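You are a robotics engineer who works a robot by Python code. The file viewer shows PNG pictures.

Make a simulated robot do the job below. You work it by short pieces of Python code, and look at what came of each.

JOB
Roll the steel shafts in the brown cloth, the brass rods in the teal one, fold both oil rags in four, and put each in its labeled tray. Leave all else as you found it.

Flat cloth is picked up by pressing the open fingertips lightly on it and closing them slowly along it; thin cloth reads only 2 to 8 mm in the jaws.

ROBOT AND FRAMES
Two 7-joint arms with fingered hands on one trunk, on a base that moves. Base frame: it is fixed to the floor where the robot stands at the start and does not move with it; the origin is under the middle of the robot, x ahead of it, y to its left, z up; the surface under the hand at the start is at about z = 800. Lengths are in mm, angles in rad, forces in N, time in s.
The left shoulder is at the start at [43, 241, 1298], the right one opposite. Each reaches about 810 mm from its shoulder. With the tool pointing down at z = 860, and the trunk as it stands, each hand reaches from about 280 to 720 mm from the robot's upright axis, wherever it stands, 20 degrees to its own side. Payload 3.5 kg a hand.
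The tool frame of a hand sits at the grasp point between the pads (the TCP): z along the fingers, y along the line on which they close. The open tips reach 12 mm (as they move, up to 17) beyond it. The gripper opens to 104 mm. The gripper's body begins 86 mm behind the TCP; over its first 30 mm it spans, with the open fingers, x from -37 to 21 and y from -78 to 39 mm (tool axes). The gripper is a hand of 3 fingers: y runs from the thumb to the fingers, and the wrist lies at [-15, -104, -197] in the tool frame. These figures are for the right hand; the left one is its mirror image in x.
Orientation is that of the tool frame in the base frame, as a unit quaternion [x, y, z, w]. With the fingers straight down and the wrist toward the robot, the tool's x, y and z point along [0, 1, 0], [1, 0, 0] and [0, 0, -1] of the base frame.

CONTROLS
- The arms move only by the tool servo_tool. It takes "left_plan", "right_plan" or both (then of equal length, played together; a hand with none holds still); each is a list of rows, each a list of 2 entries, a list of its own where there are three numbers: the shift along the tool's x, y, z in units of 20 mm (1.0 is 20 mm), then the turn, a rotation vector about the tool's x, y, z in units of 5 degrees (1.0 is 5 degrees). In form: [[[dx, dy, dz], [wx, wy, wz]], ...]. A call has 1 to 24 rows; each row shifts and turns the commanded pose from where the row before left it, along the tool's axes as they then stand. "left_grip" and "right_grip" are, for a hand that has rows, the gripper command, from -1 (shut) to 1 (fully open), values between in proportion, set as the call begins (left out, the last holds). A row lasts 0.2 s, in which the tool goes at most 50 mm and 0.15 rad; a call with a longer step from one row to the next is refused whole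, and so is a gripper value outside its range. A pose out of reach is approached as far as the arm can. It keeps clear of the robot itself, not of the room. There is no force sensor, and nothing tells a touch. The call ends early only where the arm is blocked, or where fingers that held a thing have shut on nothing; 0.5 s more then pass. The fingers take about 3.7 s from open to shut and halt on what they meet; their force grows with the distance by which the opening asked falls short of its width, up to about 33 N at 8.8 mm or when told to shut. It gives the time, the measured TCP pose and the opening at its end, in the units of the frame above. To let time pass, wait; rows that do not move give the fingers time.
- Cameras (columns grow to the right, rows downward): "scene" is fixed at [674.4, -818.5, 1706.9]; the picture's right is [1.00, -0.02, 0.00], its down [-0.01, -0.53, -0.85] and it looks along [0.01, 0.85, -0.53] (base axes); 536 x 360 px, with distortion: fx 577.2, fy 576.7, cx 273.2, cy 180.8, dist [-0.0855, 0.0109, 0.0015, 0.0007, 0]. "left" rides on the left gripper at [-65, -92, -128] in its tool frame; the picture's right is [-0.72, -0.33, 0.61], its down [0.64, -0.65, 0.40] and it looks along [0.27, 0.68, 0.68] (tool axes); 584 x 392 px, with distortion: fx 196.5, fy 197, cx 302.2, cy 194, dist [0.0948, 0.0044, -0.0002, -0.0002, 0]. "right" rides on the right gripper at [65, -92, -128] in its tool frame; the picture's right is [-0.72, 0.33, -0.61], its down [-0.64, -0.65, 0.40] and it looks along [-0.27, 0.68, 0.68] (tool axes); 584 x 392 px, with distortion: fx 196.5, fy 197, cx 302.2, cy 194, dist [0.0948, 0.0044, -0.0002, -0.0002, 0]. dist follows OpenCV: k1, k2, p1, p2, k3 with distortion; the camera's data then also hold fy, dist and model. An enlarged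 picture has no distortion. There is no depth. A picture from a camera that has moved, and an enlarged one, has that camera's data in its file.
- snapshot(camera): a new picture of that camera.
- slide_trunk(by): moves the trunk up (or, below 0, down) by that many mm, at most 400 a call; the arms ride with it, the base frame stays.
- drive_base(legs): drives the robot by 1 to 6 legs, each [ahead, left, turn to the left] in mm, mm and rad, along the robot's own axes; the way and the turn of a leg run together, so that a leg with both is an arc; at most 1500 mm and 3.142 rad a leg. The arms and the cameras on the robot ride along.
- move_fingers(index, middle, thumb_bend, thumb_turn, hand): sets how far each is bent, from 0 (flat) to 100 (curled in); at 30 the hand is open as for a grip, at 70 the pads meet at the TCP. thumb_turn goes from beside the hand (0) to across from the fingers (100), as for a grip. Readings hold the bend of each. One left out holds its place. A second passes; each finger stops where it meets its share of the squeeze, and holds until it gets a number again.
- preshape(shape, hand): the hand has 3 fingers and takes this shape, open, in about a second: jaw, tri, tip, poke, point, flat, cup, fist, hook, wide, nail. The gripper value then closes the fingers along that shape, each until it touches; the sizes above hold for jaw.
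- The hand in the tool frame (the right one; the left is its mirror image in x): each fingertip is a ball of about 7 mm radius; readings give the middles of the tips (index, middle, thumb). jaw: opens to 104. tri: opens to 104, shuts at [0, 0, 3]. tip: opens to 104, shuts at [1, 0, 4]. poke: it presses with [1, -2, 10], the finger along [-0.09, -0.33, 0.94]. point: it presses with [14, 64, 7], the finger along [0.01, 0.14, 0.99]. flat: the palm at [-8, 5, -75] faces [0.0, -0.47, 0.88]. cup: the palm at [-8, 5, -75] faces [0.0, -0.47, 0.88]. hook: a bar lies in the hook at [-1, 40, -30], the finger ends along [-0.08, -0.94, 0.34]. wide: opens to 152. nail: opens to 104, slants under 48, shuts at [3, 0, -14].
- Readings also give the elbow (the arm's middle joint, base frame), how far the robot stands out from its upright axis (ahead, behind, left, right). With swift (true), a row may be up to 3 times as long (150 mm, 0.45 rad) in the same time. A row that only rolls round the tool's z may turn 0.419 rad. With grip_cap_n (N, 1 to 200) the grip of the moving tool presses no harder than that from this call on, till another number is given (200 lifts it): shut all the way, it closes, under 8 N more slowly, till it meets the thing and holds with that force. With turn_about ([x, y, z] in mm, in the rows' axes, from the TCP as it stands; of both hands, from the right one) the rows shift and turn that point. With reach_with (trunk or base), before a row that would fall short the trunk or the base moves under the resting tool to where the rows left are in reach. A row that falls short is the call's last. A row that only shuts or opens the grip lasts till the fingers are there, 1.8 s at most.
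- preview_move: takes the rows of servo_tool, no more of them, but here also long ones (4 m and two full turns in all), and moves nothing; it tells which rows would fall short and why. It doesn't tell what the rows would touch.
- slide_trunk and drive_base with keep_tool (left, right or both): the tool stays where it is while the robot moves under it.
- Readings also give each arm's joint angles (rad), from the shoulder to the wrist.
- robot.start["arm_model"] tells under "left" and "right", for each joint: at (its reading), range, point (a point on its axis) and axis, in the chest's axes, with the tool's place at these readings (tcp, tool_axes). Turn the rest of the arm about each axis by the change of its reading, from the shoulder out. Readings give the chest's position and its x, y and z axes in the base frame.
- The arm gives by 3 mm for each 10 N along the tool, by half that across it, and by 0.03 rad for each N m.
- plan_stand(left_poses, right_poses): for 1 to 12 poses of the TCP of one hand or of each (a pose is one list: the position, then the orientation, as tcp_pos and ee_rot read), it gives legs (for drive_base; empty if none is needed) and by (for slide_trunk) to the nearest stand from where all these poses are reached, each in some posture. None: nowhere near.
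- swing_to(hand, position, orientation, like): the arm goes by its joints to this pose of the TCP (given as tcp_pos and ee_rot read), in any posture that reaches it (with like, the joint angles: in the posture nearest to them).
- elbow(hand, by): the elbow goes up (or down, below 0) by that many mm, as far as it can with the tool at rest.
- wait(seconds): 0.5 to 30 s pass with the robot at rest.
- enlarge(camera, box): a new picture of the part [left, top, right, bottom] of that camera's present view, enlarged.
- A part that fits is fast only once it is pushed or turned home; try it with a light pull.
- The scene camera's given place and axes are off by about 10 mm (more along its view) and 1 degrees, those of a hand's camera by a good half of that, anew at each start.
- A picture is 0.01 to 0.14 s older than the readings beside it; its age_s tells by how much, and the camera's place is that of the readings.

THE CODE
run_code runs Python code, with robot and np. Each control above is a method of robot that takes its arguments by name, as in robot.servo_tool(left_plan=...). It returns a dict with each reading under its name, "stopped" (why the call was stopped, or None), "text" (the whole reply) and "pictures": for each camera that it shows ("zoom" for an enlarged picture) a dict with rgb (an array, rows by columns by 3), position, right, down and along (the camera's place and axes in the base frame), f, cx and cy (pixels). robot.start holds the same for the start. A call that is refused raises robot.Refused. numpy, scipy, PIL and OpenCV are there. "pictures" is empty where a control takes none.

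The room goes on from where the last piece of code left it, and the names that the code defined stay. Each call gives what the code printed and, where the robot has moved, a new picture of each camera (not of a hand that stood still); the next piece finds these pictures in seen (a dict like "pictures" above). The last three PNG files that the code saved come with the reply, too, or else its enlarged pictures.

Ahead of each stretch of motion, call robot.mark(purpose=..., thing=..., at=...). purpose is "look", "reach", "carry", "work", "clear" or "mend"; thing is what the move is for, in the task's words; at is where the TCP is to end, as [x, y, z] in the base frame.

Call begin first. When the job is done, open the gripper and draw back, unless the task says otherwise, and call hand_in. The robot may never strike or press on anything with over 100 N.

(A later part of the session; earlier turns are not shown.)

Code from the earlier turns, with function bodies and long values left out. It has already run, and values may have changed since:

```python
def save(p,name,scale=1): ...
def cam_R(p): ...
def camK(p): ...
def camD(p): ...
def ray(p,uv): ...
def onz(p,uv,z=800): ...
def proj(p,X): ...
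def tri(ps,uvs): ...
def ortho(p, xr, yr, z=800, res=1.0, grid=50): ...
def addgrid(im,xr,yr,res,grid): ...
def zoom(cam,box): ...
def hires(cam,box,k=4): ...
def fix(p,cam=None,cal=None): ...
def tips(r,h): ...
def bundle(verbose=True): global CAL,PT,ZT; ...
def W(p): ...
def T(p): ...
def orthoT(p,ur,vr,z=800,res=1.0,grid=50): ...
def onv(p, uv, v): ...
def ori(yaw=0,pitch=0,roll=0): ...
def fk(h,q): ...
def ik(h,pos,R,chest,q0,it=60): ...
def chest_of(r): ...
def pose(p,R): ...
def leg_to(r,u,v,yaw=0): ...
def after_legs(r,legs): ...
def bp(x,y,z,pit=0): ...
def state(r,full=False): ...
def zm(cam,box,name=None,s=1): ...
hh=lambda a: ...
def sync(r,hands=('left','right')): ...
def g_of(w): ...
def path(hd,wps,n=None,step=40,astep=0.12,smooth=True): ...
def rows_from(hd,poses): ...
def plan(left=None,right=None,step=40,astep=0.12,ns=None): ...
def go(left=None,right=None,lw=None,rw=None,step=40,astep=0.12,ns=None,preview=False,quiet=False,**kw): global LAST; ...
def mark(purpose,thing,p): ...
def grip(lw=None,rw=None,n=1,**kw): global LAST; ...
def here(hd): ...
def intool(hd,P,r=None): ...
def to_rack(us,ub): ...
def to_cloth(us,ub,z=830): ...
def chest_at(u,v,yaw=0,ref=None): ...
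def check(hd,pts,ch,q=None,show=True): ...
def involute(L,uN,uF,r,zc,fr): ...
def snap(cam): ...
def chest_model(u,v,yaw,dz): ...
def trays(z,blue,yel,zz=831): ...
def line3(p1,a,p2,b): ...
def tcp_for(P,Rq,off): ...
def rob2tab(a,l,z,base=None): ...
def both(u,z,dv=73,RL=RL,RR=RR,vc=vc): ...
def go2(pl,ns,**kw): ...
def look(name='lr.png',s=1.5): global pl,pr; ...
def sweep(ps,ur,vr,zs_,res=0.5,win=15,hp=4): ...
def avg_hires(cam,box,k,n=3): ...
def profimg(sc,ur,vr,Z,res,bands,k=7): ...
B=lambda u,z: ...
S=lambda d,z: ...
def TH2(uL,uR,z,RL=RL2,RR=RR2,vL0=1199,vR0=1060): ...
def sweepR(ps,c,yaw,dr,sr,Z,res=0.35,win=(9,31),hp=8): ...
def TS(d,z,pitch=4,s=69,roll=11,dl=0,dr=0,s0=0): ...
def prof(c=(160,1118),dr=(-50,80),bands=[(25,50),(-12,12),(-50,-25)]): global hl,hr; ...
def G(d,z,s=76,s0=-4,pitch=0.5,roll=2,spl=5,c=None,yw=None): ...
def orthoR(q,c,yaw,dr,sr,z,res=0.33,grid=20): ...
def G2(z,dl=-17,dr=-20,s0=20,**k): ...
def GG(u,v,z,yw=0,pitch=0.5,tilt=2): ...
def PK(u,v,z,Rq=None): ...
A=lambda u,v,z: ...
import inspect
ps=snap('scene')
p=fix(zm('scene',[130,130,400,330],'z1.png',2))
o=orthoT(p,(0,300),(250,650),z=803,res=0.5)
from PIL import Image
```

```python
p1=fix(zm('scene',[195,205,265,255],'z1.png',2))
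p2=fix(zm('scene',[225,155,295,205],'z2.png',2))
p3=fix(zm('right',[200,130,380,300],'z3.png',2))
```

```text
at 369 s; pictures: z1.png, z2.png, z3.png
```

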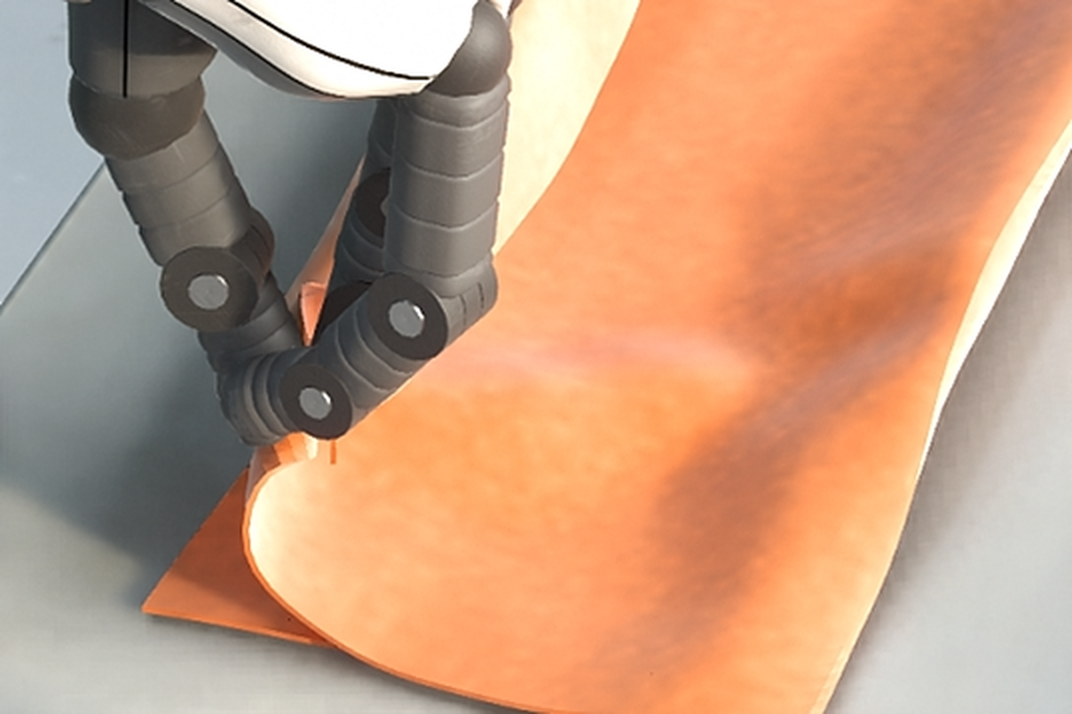

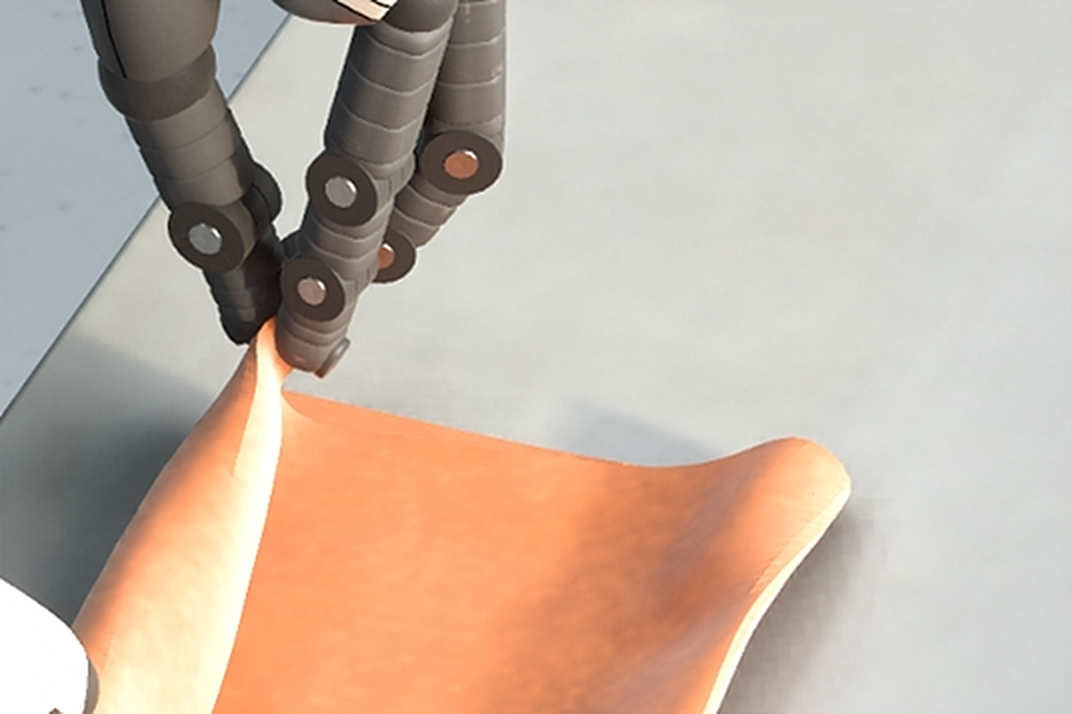

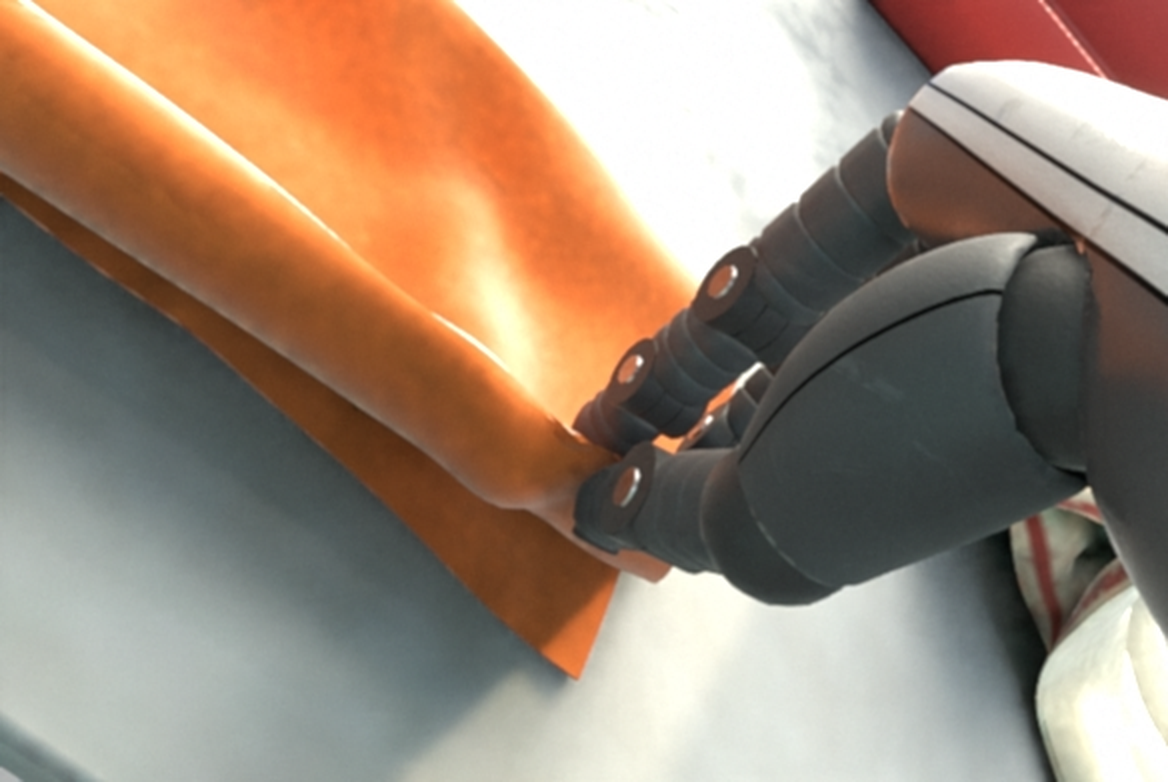

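```python
hl=fix(hires('left',[250,0,584,280],3)); hr=fix(hires('right',[0,0,334,290],3))
print(np.round(T(hl['position'])),np.round(T(hr['position'])),np.round(T(p['position'])))
def im(o): return o if isinstance(o,np.ndarray) else np.array(o)
rows=[]
for z in (802,815,828):
    a=im(orthoT(hl,(0,280),(280,620),z=z,res=0.8)); b=im(orthoT(hr,(0,280),(280,620),z=z,res=0.8)); c=im(orthoT(p,(0,280),(280,620),z=z,res=0.8))
    rows.append(np.hstack([a,b,c]))
Image.fromarray(np.vstack(rows).astype('uint8')).save('o.png')
```

```text
[-28. 508. 965.] [-23. 387. 973.] [ 557. -679. 1702.]
at 369 s; pictures: o.png
```

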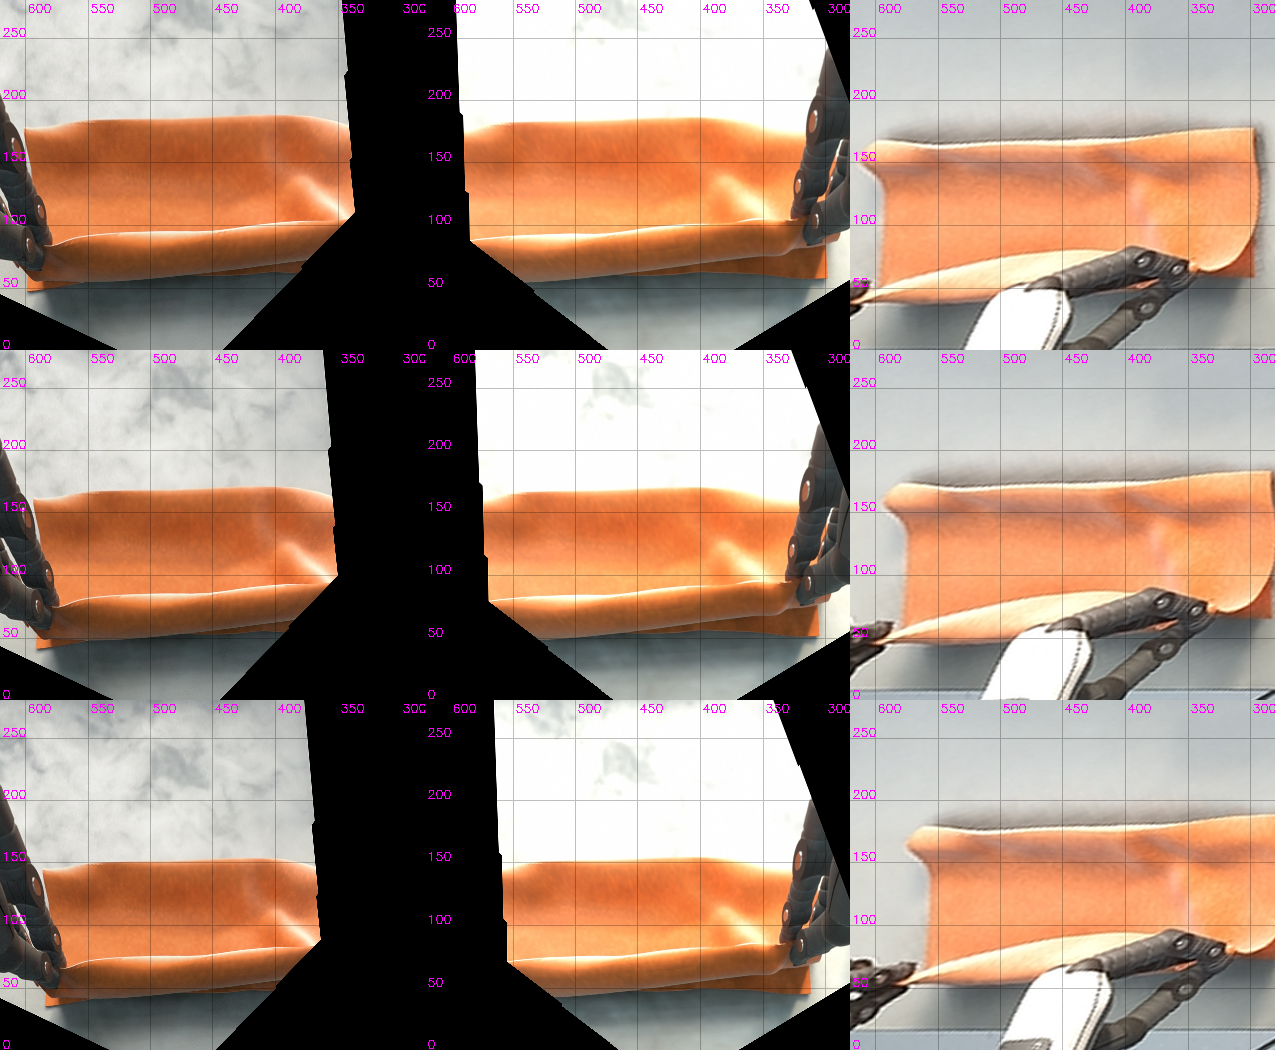

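```python
R4=ori(3,0,0)
mark('mend','orange oil rag',A(235,333,940))
pl_=[((A(105,581,885),R4),(A(123,328,885),R4)),((A(165,584,925),R4),(A(182,331,925),R4)),((A(218,586,940),R4),(A(235,333,940),R4))]
r=go2(pl_,[3,3,3])
look()
p=fix(zm('scene',[160,110,400,290],'z1.png',2))
```

```text
t 371.6 stopped None base [-303.7  470.8] 0.0
left [218.  585.9 939.2] ypr [ 3.   0.2 -0.1] w 0.0 bend [68.0, 73.0, 70.0, 100.0] tips [[223.1, 579.6, 933.4], [215.4, 597.5, 937.1], [211.1, 584.1, 935.6]] elbow [-26.5 794.9 996. ]
right [235.7 332.4 939.8] ypr [ 2.9  0.  -0.2] w 0.0 bend [70.0, 74.0, 69.0, 100.0] tips [[238.4, 339.8, 935.7], [231.2, 320.8, 940.6], [226.7, 331.4, 937.1]] elbow [-29.8 131.  999. ]
  err {'left': [0.0, -0.1, -0.8], 'right': [0.7, -0.6, -0.2]}
at 373 s; pictures: scene, right, left, lr.png, z1.png
```

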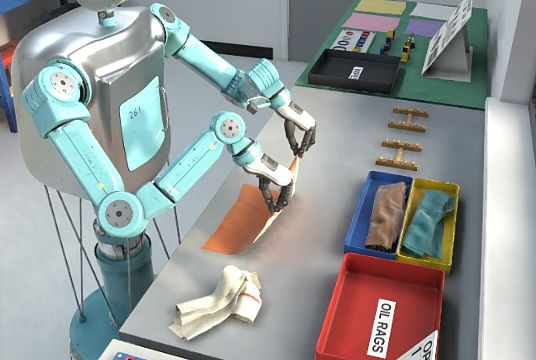

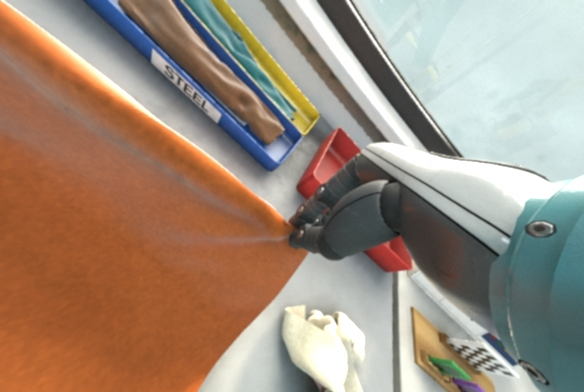

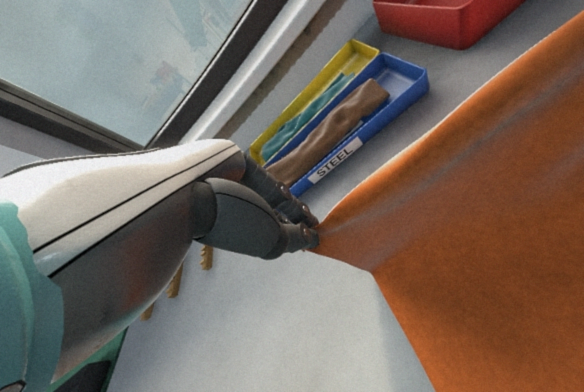

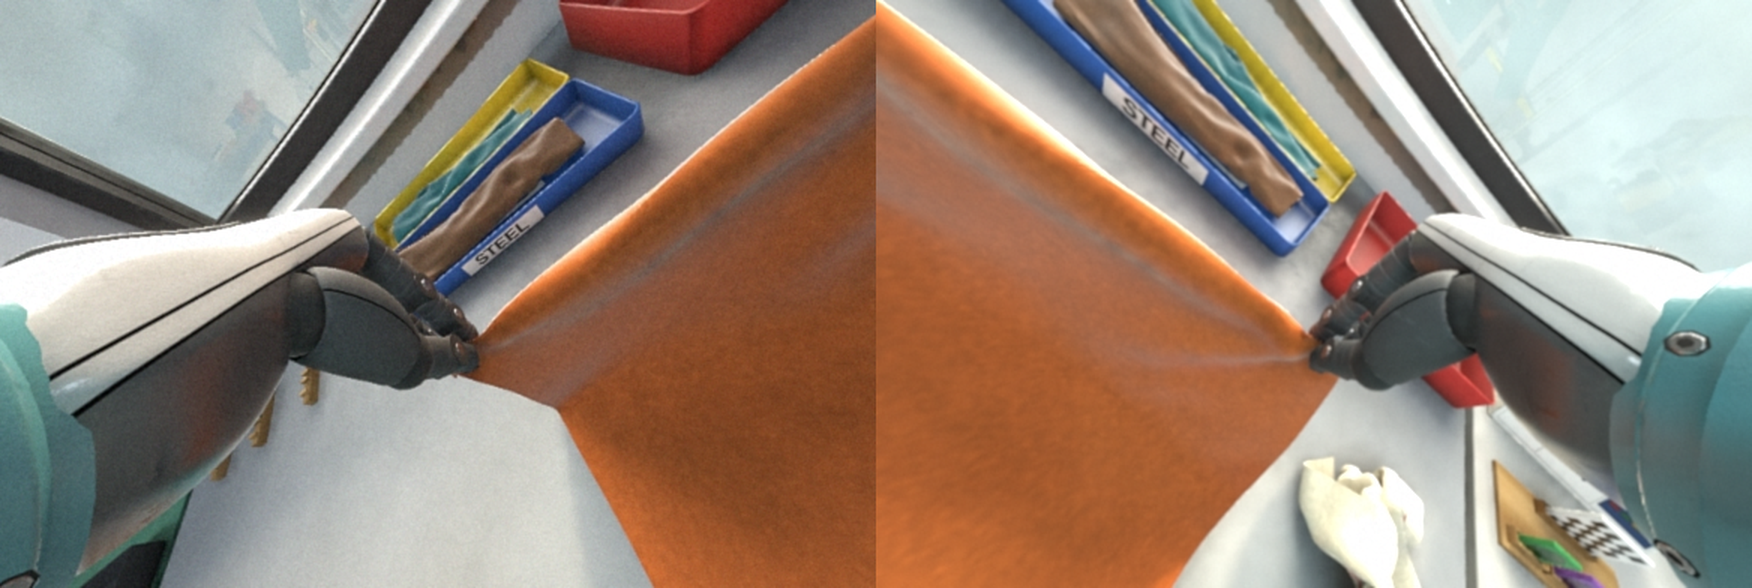

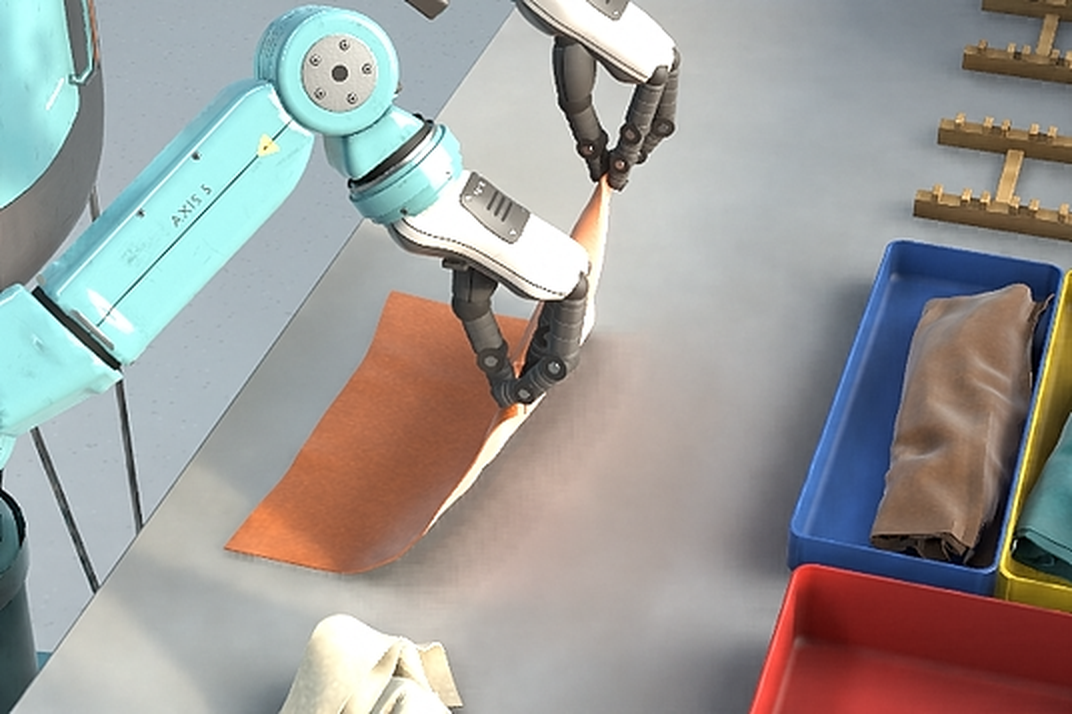

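```python
for uv in [(225,548),(390,291),(300,568),(350,574)]:
    print(uv,np.round(T(onz(p,[uv],801)[0])))
pts=[(225,548),(300,568),(350,574),(385,566),(410,548),(430,525),(455,490),(478,455),(495,425),(503,408)]
for v in (295,300,305):
    P=np.array([onv(p,[q],v)[0] for q in pts]); 
    if abs(P[0][1]-v)>2: P=np.array([T(x) for x in P])
    print(v,np.round(P[:,[0,2]]).tolist(),np.linalg.norm(np.diff(P,axis=0),axis=1).sum())
p1=fix(zm('scene',[245,175,305,225],'z1.png',2))
```

```text
(225, 548) [ 57. 294. 801.]
(390, 291) [ 54. 594. 801.]
(300, 568) [108. 291. 801.]
(350, 574) [139. 295. 801.]
295 [[57.0, 800.0], [106.0, 797.0], [139.0, 801.0], [162.0, 813.0], [178.0, 831.0], [191.0, 852.0], [207.0, 882.0], [222.0, 911.0], [232.0, 935.0], [237.0, 947.0]] 263.2074971904327
300 [[54.0, 796.0], [104.0, 793.0], [137.0, 796.0], [160.0, 809.0], [176.0, 827.0], [190.0, 848.0], [206.0, 878.0], [220.0, 907.0], [230.0, 931.0], [235.0, 944.0]] 264.5589738028889
305 [[52.0, 791.0], [102.0, 788.0], [135.0, 792.0], [158.0, 804.0], [175.0, 822.0], [188.0, 843.0], [204.0, 874.0], [218.0, 903.0], [229.0, 927.0], [234.0, 940.0]] 265.9104504153452
at 375 s; pictures: z1.png
```

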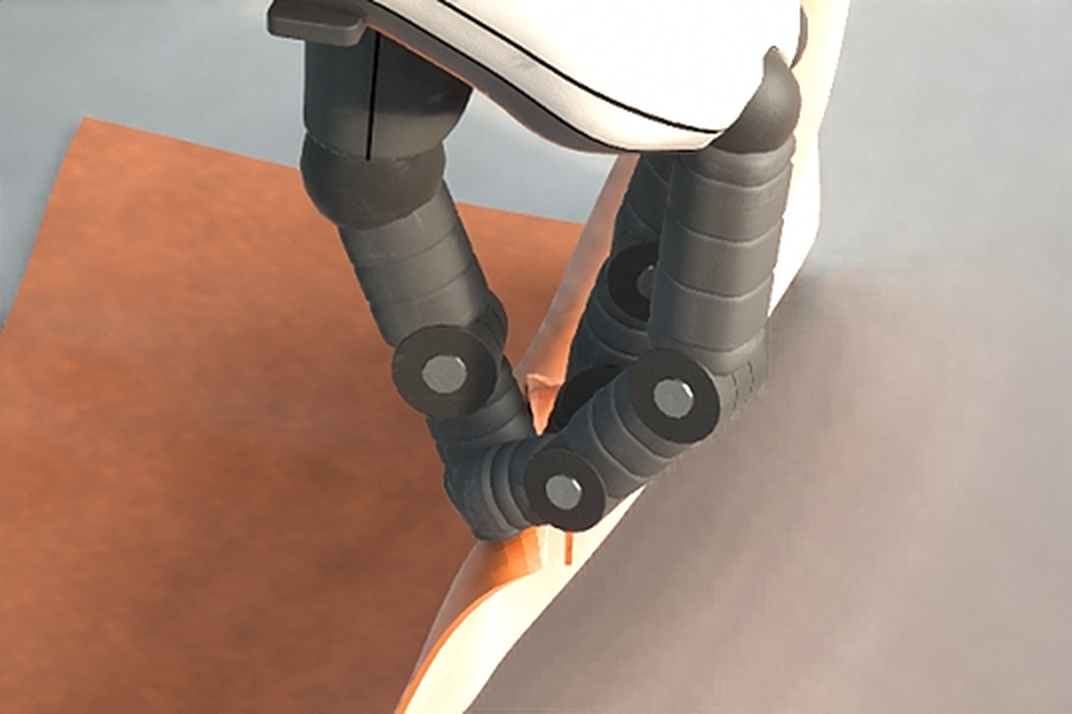

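```python
p1=fix(zm('scene',[265,130,335,200],'z1.png',2))
p2=fix(zm('left',[270,170,470,392],'z2.png',2))
p3=fix(zm('right',[150,150,350,350],'z3.png',2))
```

```text
at 375 s; pictures: z1.png, z2.png, z3.png
```

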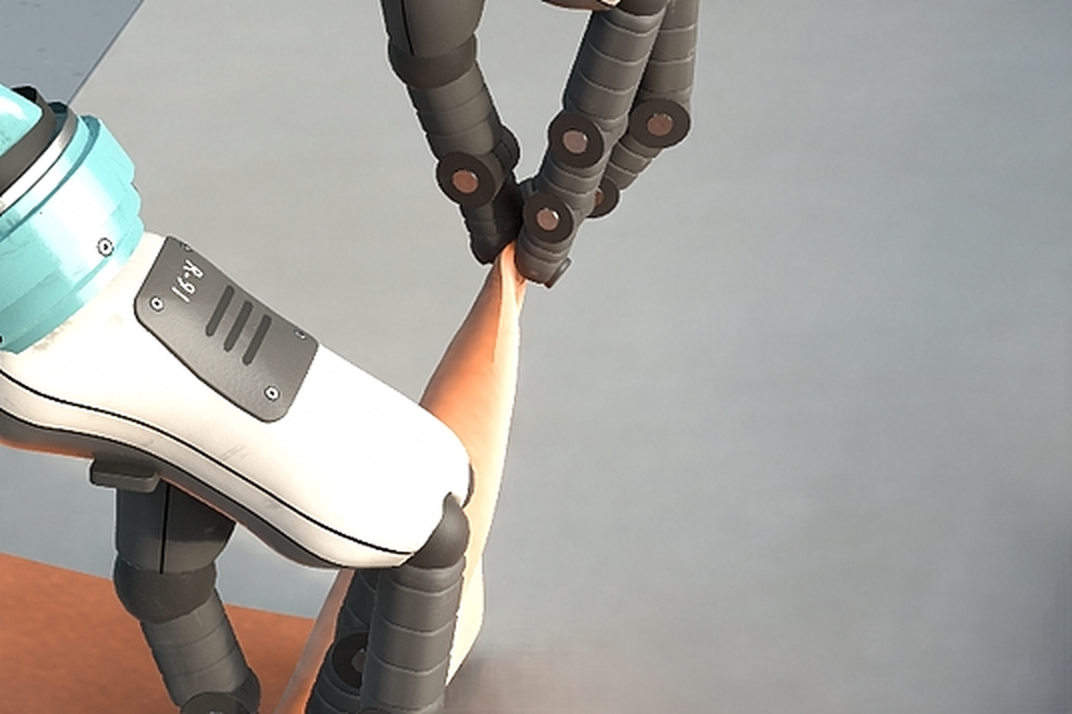

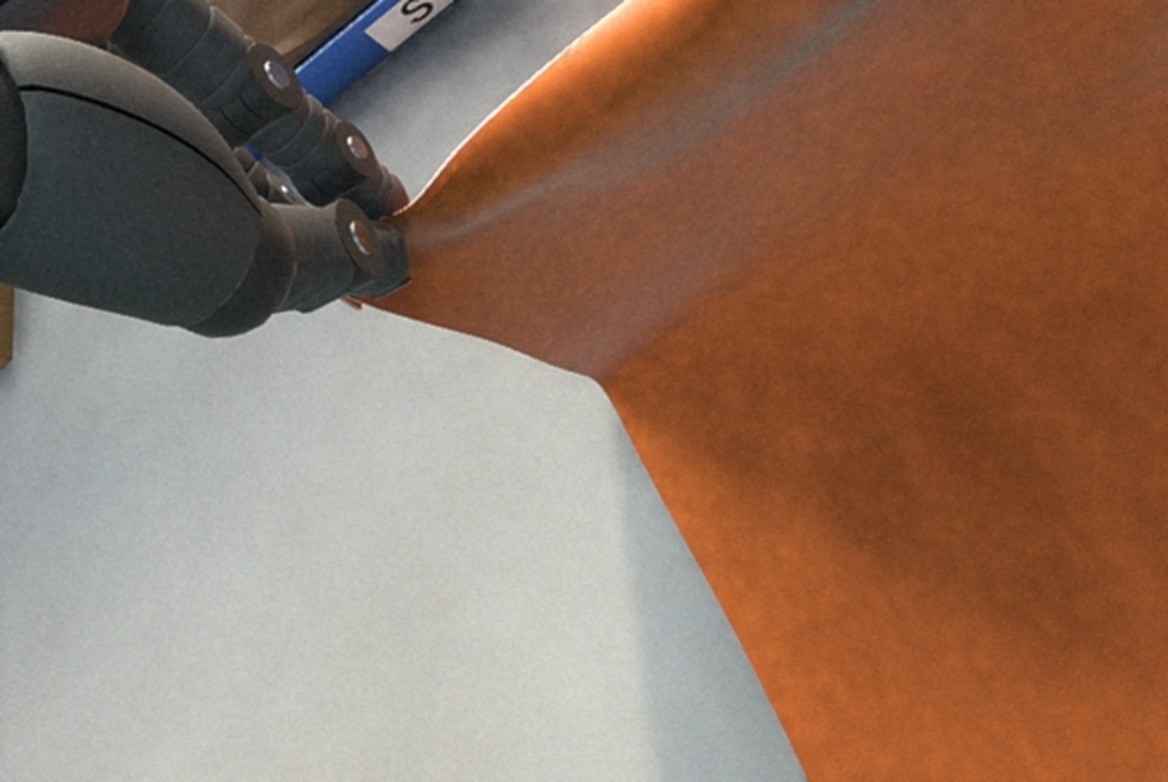

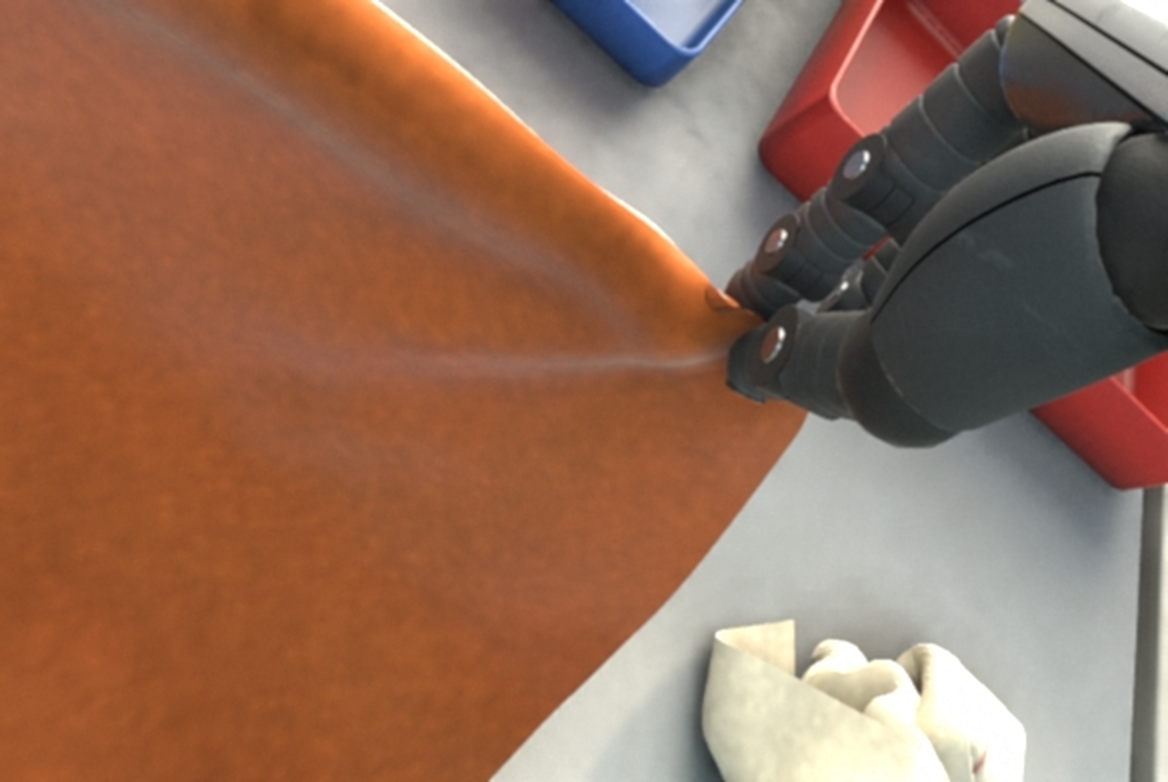

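```python
mark('work','orange oil rag',A(90,329,819))
Ra=ori(3,4,0);Rb=ori(3,10,0)
pl_=[((A(190,585,915),R4),(A(207,332,912),R4)),((A(140,583,866),Ra),(A(157,330,863),Ra)),((A(100,582,832),Rb),(A(116,329,832),Rb)),((A(74,582,819),Rb),(A(90,329,819),Rb))]
r=go2(pl_,[2,4,3,3])
look()
p=fix(zm('scene',[160,130,400,290],'z1.png',2))
```

```text
t 377.6 stopped None base [-303.7  470.8] 0.0
left [ 73.8 581.4 818. ] ypr [ 3.   9.9 -0. ] w 0.0 bend [69.0, 73.0, 70.0, 100.0] tips [[79.8, 575.2, 813.1], [71.6, 593.1, 815.6], [67.6, 579.7, 813.2]] elbow [-161.  845.  936.]
right [ 89.8 329.1 819. ] ypr [2.9 9.9 0.2] w 0.0 bend [70.0, 74.0, 69.0, 100.0] tips [[93.1, 336.5, 815.5], [85.3, 317.5, 818.9], [81.4, 328.1, 814.8]] elbow [-187.4   69.7  946. ]
  err {'left': [-0.2, -0.6, -1.0], 'right': [-0.2, 0.1, 0.0]}
at 378 s; pictures: scene, right, left, lr.png, z1.png
```

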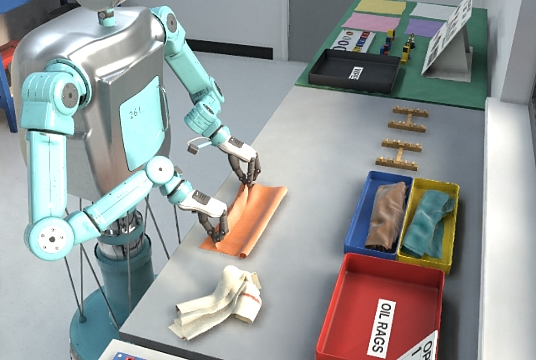

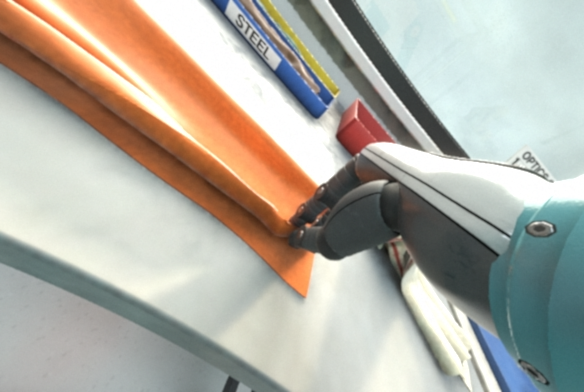

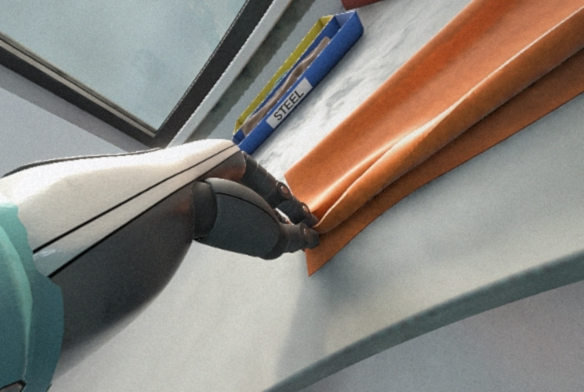

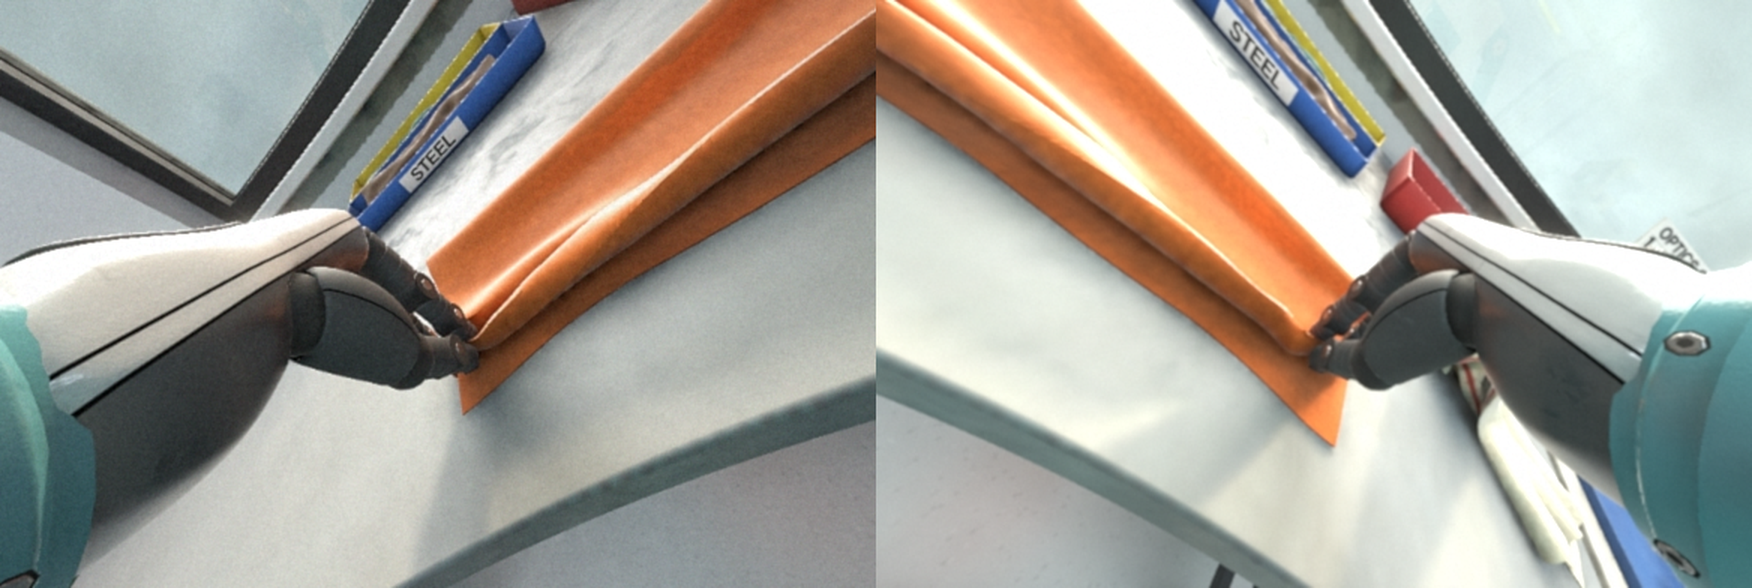

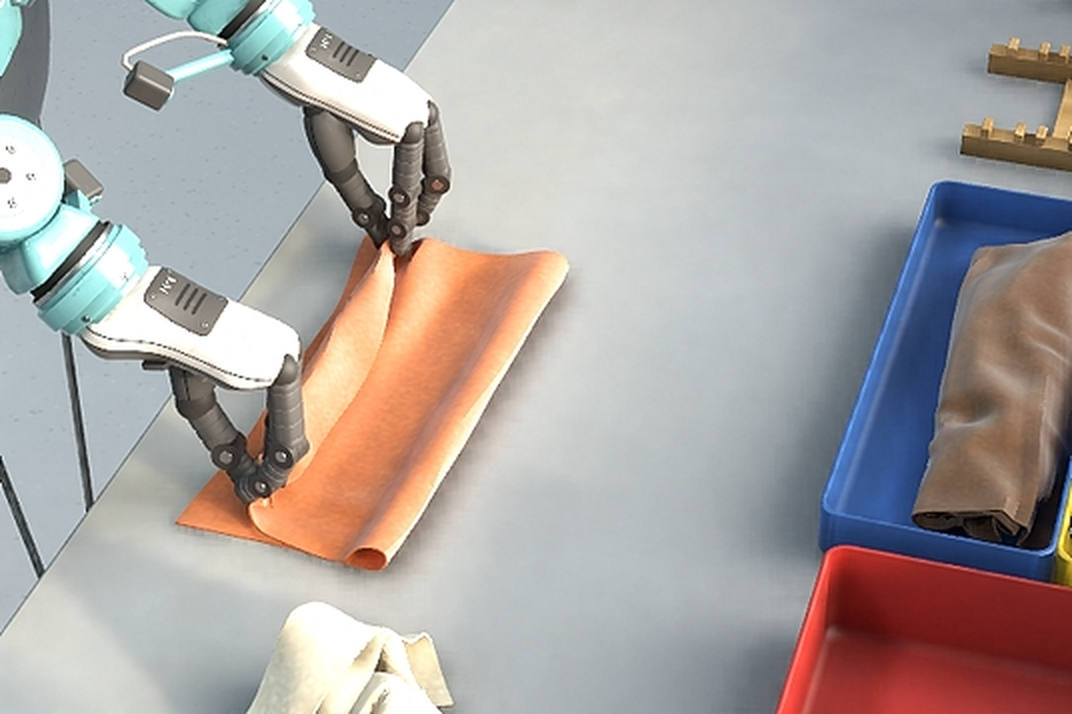

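```python
mark('clear','orange oil rag',A(100,329,890))
pl_=[((A(72,582,823),Rb),(A(88,329,823),Rb)),((A(72,582,832),Rb),(A(88,329,832),Rb)),((A(90,582,890),Ra),(A(100,329,890),Ra))]
r=go2(pl_,[4,2,3],lw=44,rw=44)
look()
p=fix(zm('scene',[160,130,400,290],'z1.png',2))
```

```text
t 380.4 stopped None base [-303.7  470.8] 0.0
left [ 91.1 581.8 888.7] ypr [2.9 3.9 0.1] w 43.2 bend [53.0, 53.0, 54.0, 100.0] tips [[120.2, 576.6, 886.4], [119.4, 594.6, 886.8], [61.2, 580.6, 883.5]] elbow [-111.8  821.7  944. ]
right [ 99.8 328.7 890. ] ypr [ 2.8  3.8 -0. ] w 44.7 bend [53.0, 53.0, 53.0, 100.0] tips [[129.0, 336.5, 888.1], [129.7, 319.2, 888.1], [70.1, 327.0, 884.9]] elbow [-131.9   86.6  952. ]
  err {'left': [1.1, -0.2, -1.3], 'right': [-0.2, -0.3, 0.0]}
at 380 s; pictures: scene, right, left, lr.png, z1.png
```

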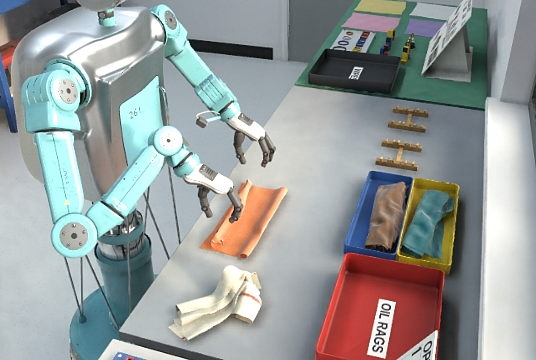

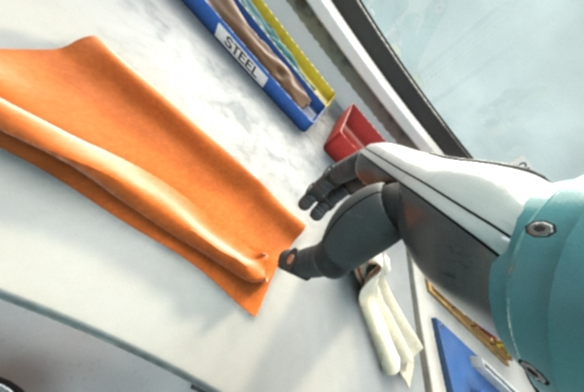

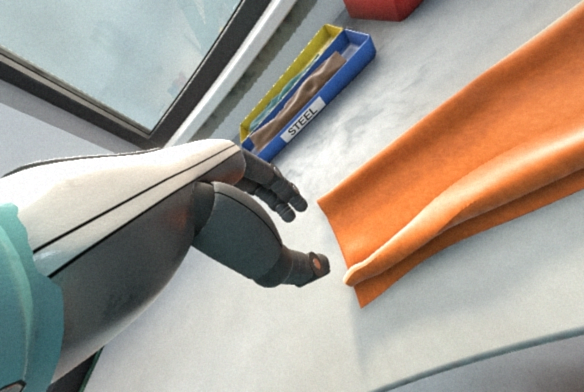

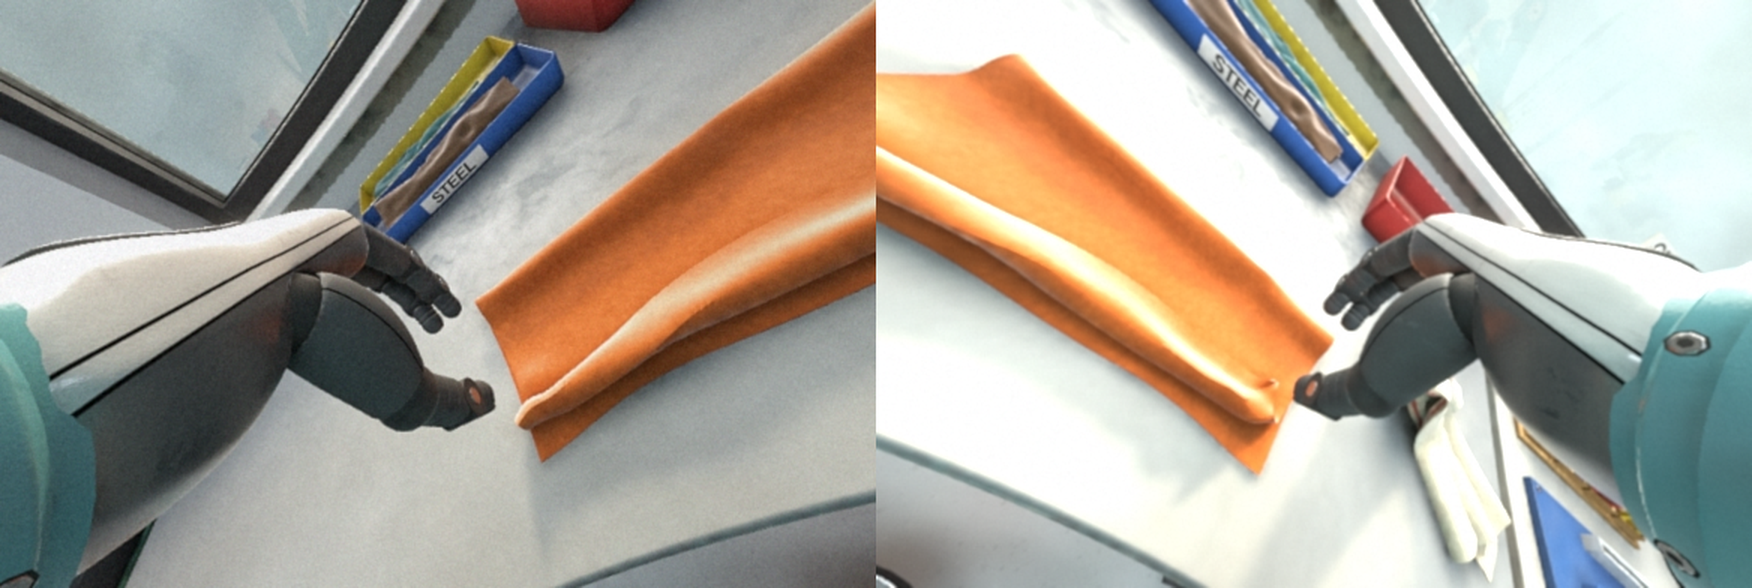

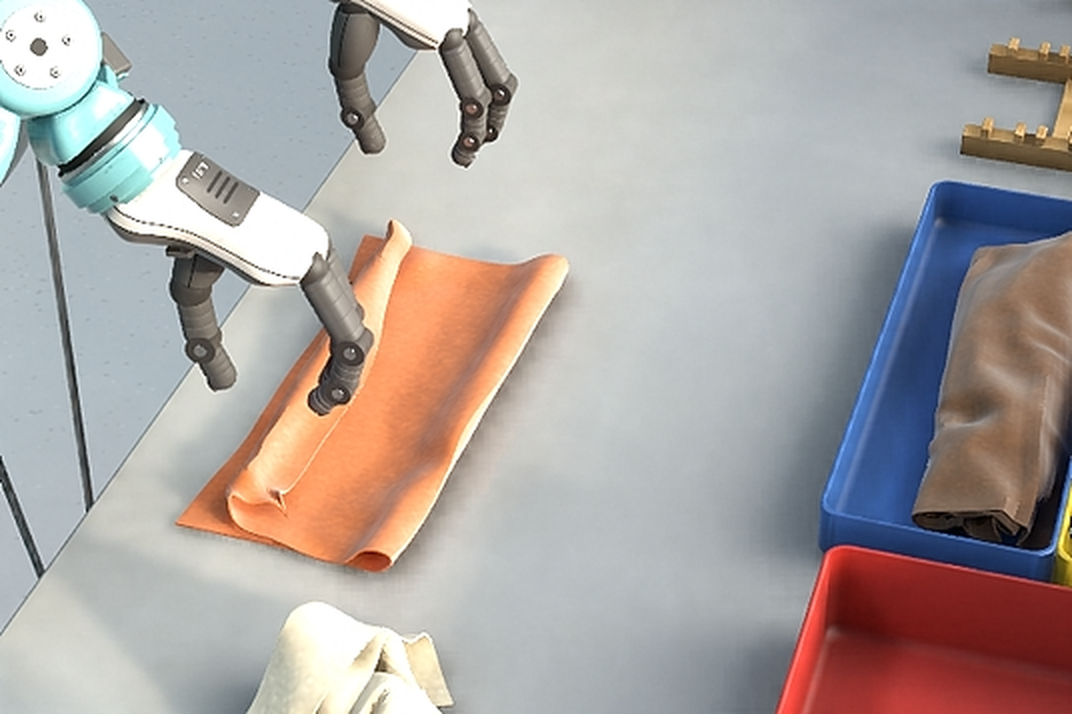

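```python
p1=fix(zm('scene',[195,225,260,268],'z1.png',2))
hl=fix(hires('left',[290,0,584,340],3)); hr=fix(hires('right',[0,10,320,340],3))
rows=[]
for z in (802,815):
    a=im(orthoT(hl,(20,230),(270,620),z=z,res=0.6)); b=im(orthoT(hr,(20,230),(270,620),z=z,res=0.6)); c=im(orthoT(p,(20,230),(270,620),z=z,res=0.6))
    rows.append(np.hstack([a,b,c]))
Image.fromarray(np.vstack(rows).astype('uint8')).save('o.png')
```

```text
at 380 s; pictures: z1.png, o.png
```

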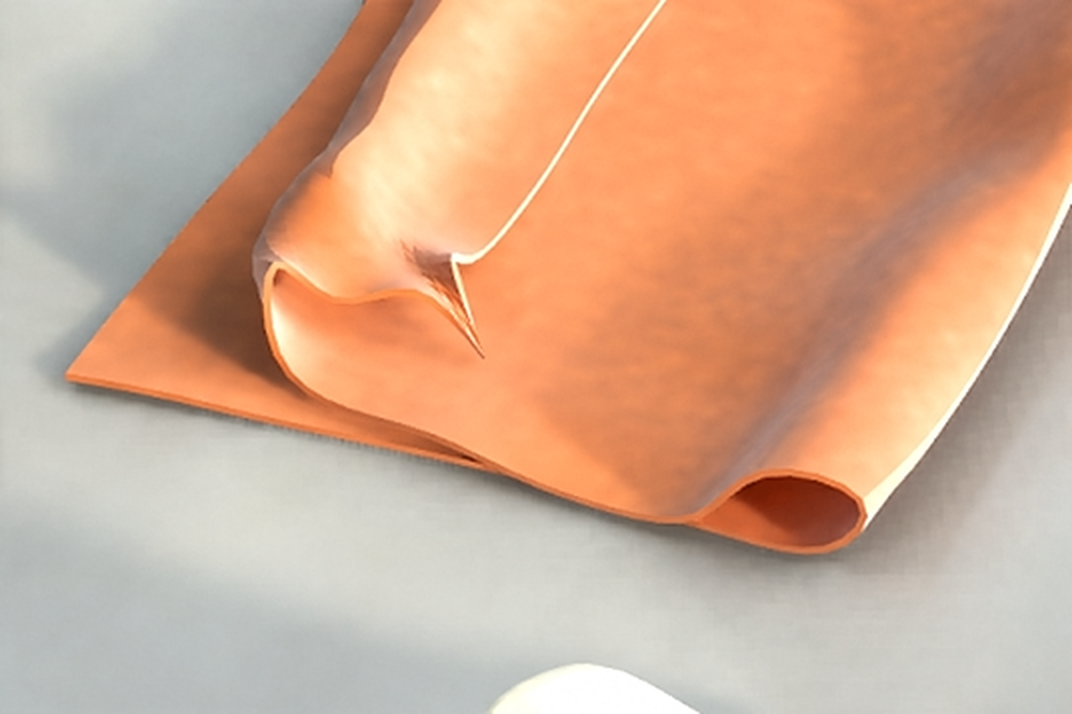

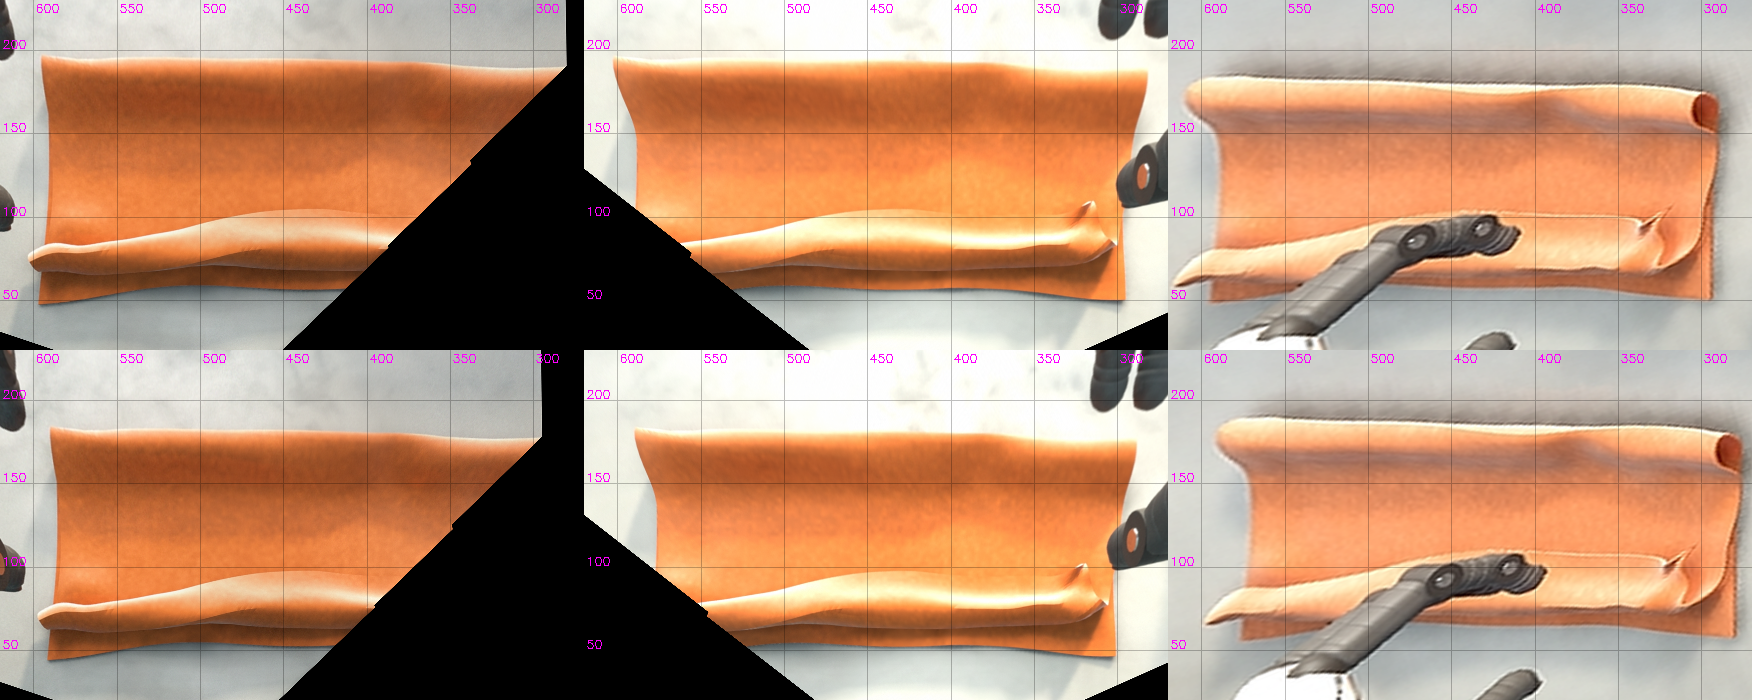

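```python
Rn=ori(0,-6,0)
offF=np.array([0,51,3.5])
def FP(u,v,z,R=Rn,off=offF): return (tcp_for(A(u,v,z),R,off),R)
print(FP(128,522,808.3)[0])
mark('work','orange oil rag',FP(154,352,808.3)[0])
pl_=[(FP(128,530,840),FP(128,348,840)),(FP(127,524,816),FP(127,352,816)),(FP(127,524,808.4),FP(127,352,808.4)),(FP(146,524,808.4),FP(153,352,808.4))]
r=go2(pl_,[5,2,2,4],lw=86,rw=86)
look()
p=fix(zm('scene',[160,130,400,290],'z1.png',2))
```

```text
[ 77.6 522.  817.1]
t 383.5 stopped None base [-303.7  470.8] 0.0
left [ 96.9 523.4 817.7] ypr [ 0.2 -5.6  0.1] w 87.3 bend [37.0, 37.0, 36.0, 98.0] tips [[146.4, 517.5, 808.4], [146.0, 534.5, 808.9], [45.5, 523.7, 820.2]] elbow [-105.1  774.3  931. ]
right [103.3 351.7 818. ] ypr [-0.3 -5.8  0. ] w 85.8 bend [37.0, 37.0, 37.0, 98.0] tips [[152.3, 357.0, 808.5], [152.4, 340.3, 809.5], [51.8, 351.7, 820.4]] elbow [-130.5  116.7  937. ]
  err {'left': [1.3, -0.6, 0.5], 'right': [0.6, -0.3, 0.8]}
at 383 s; pictures: scene, right, left, lr.png, z1.png
```

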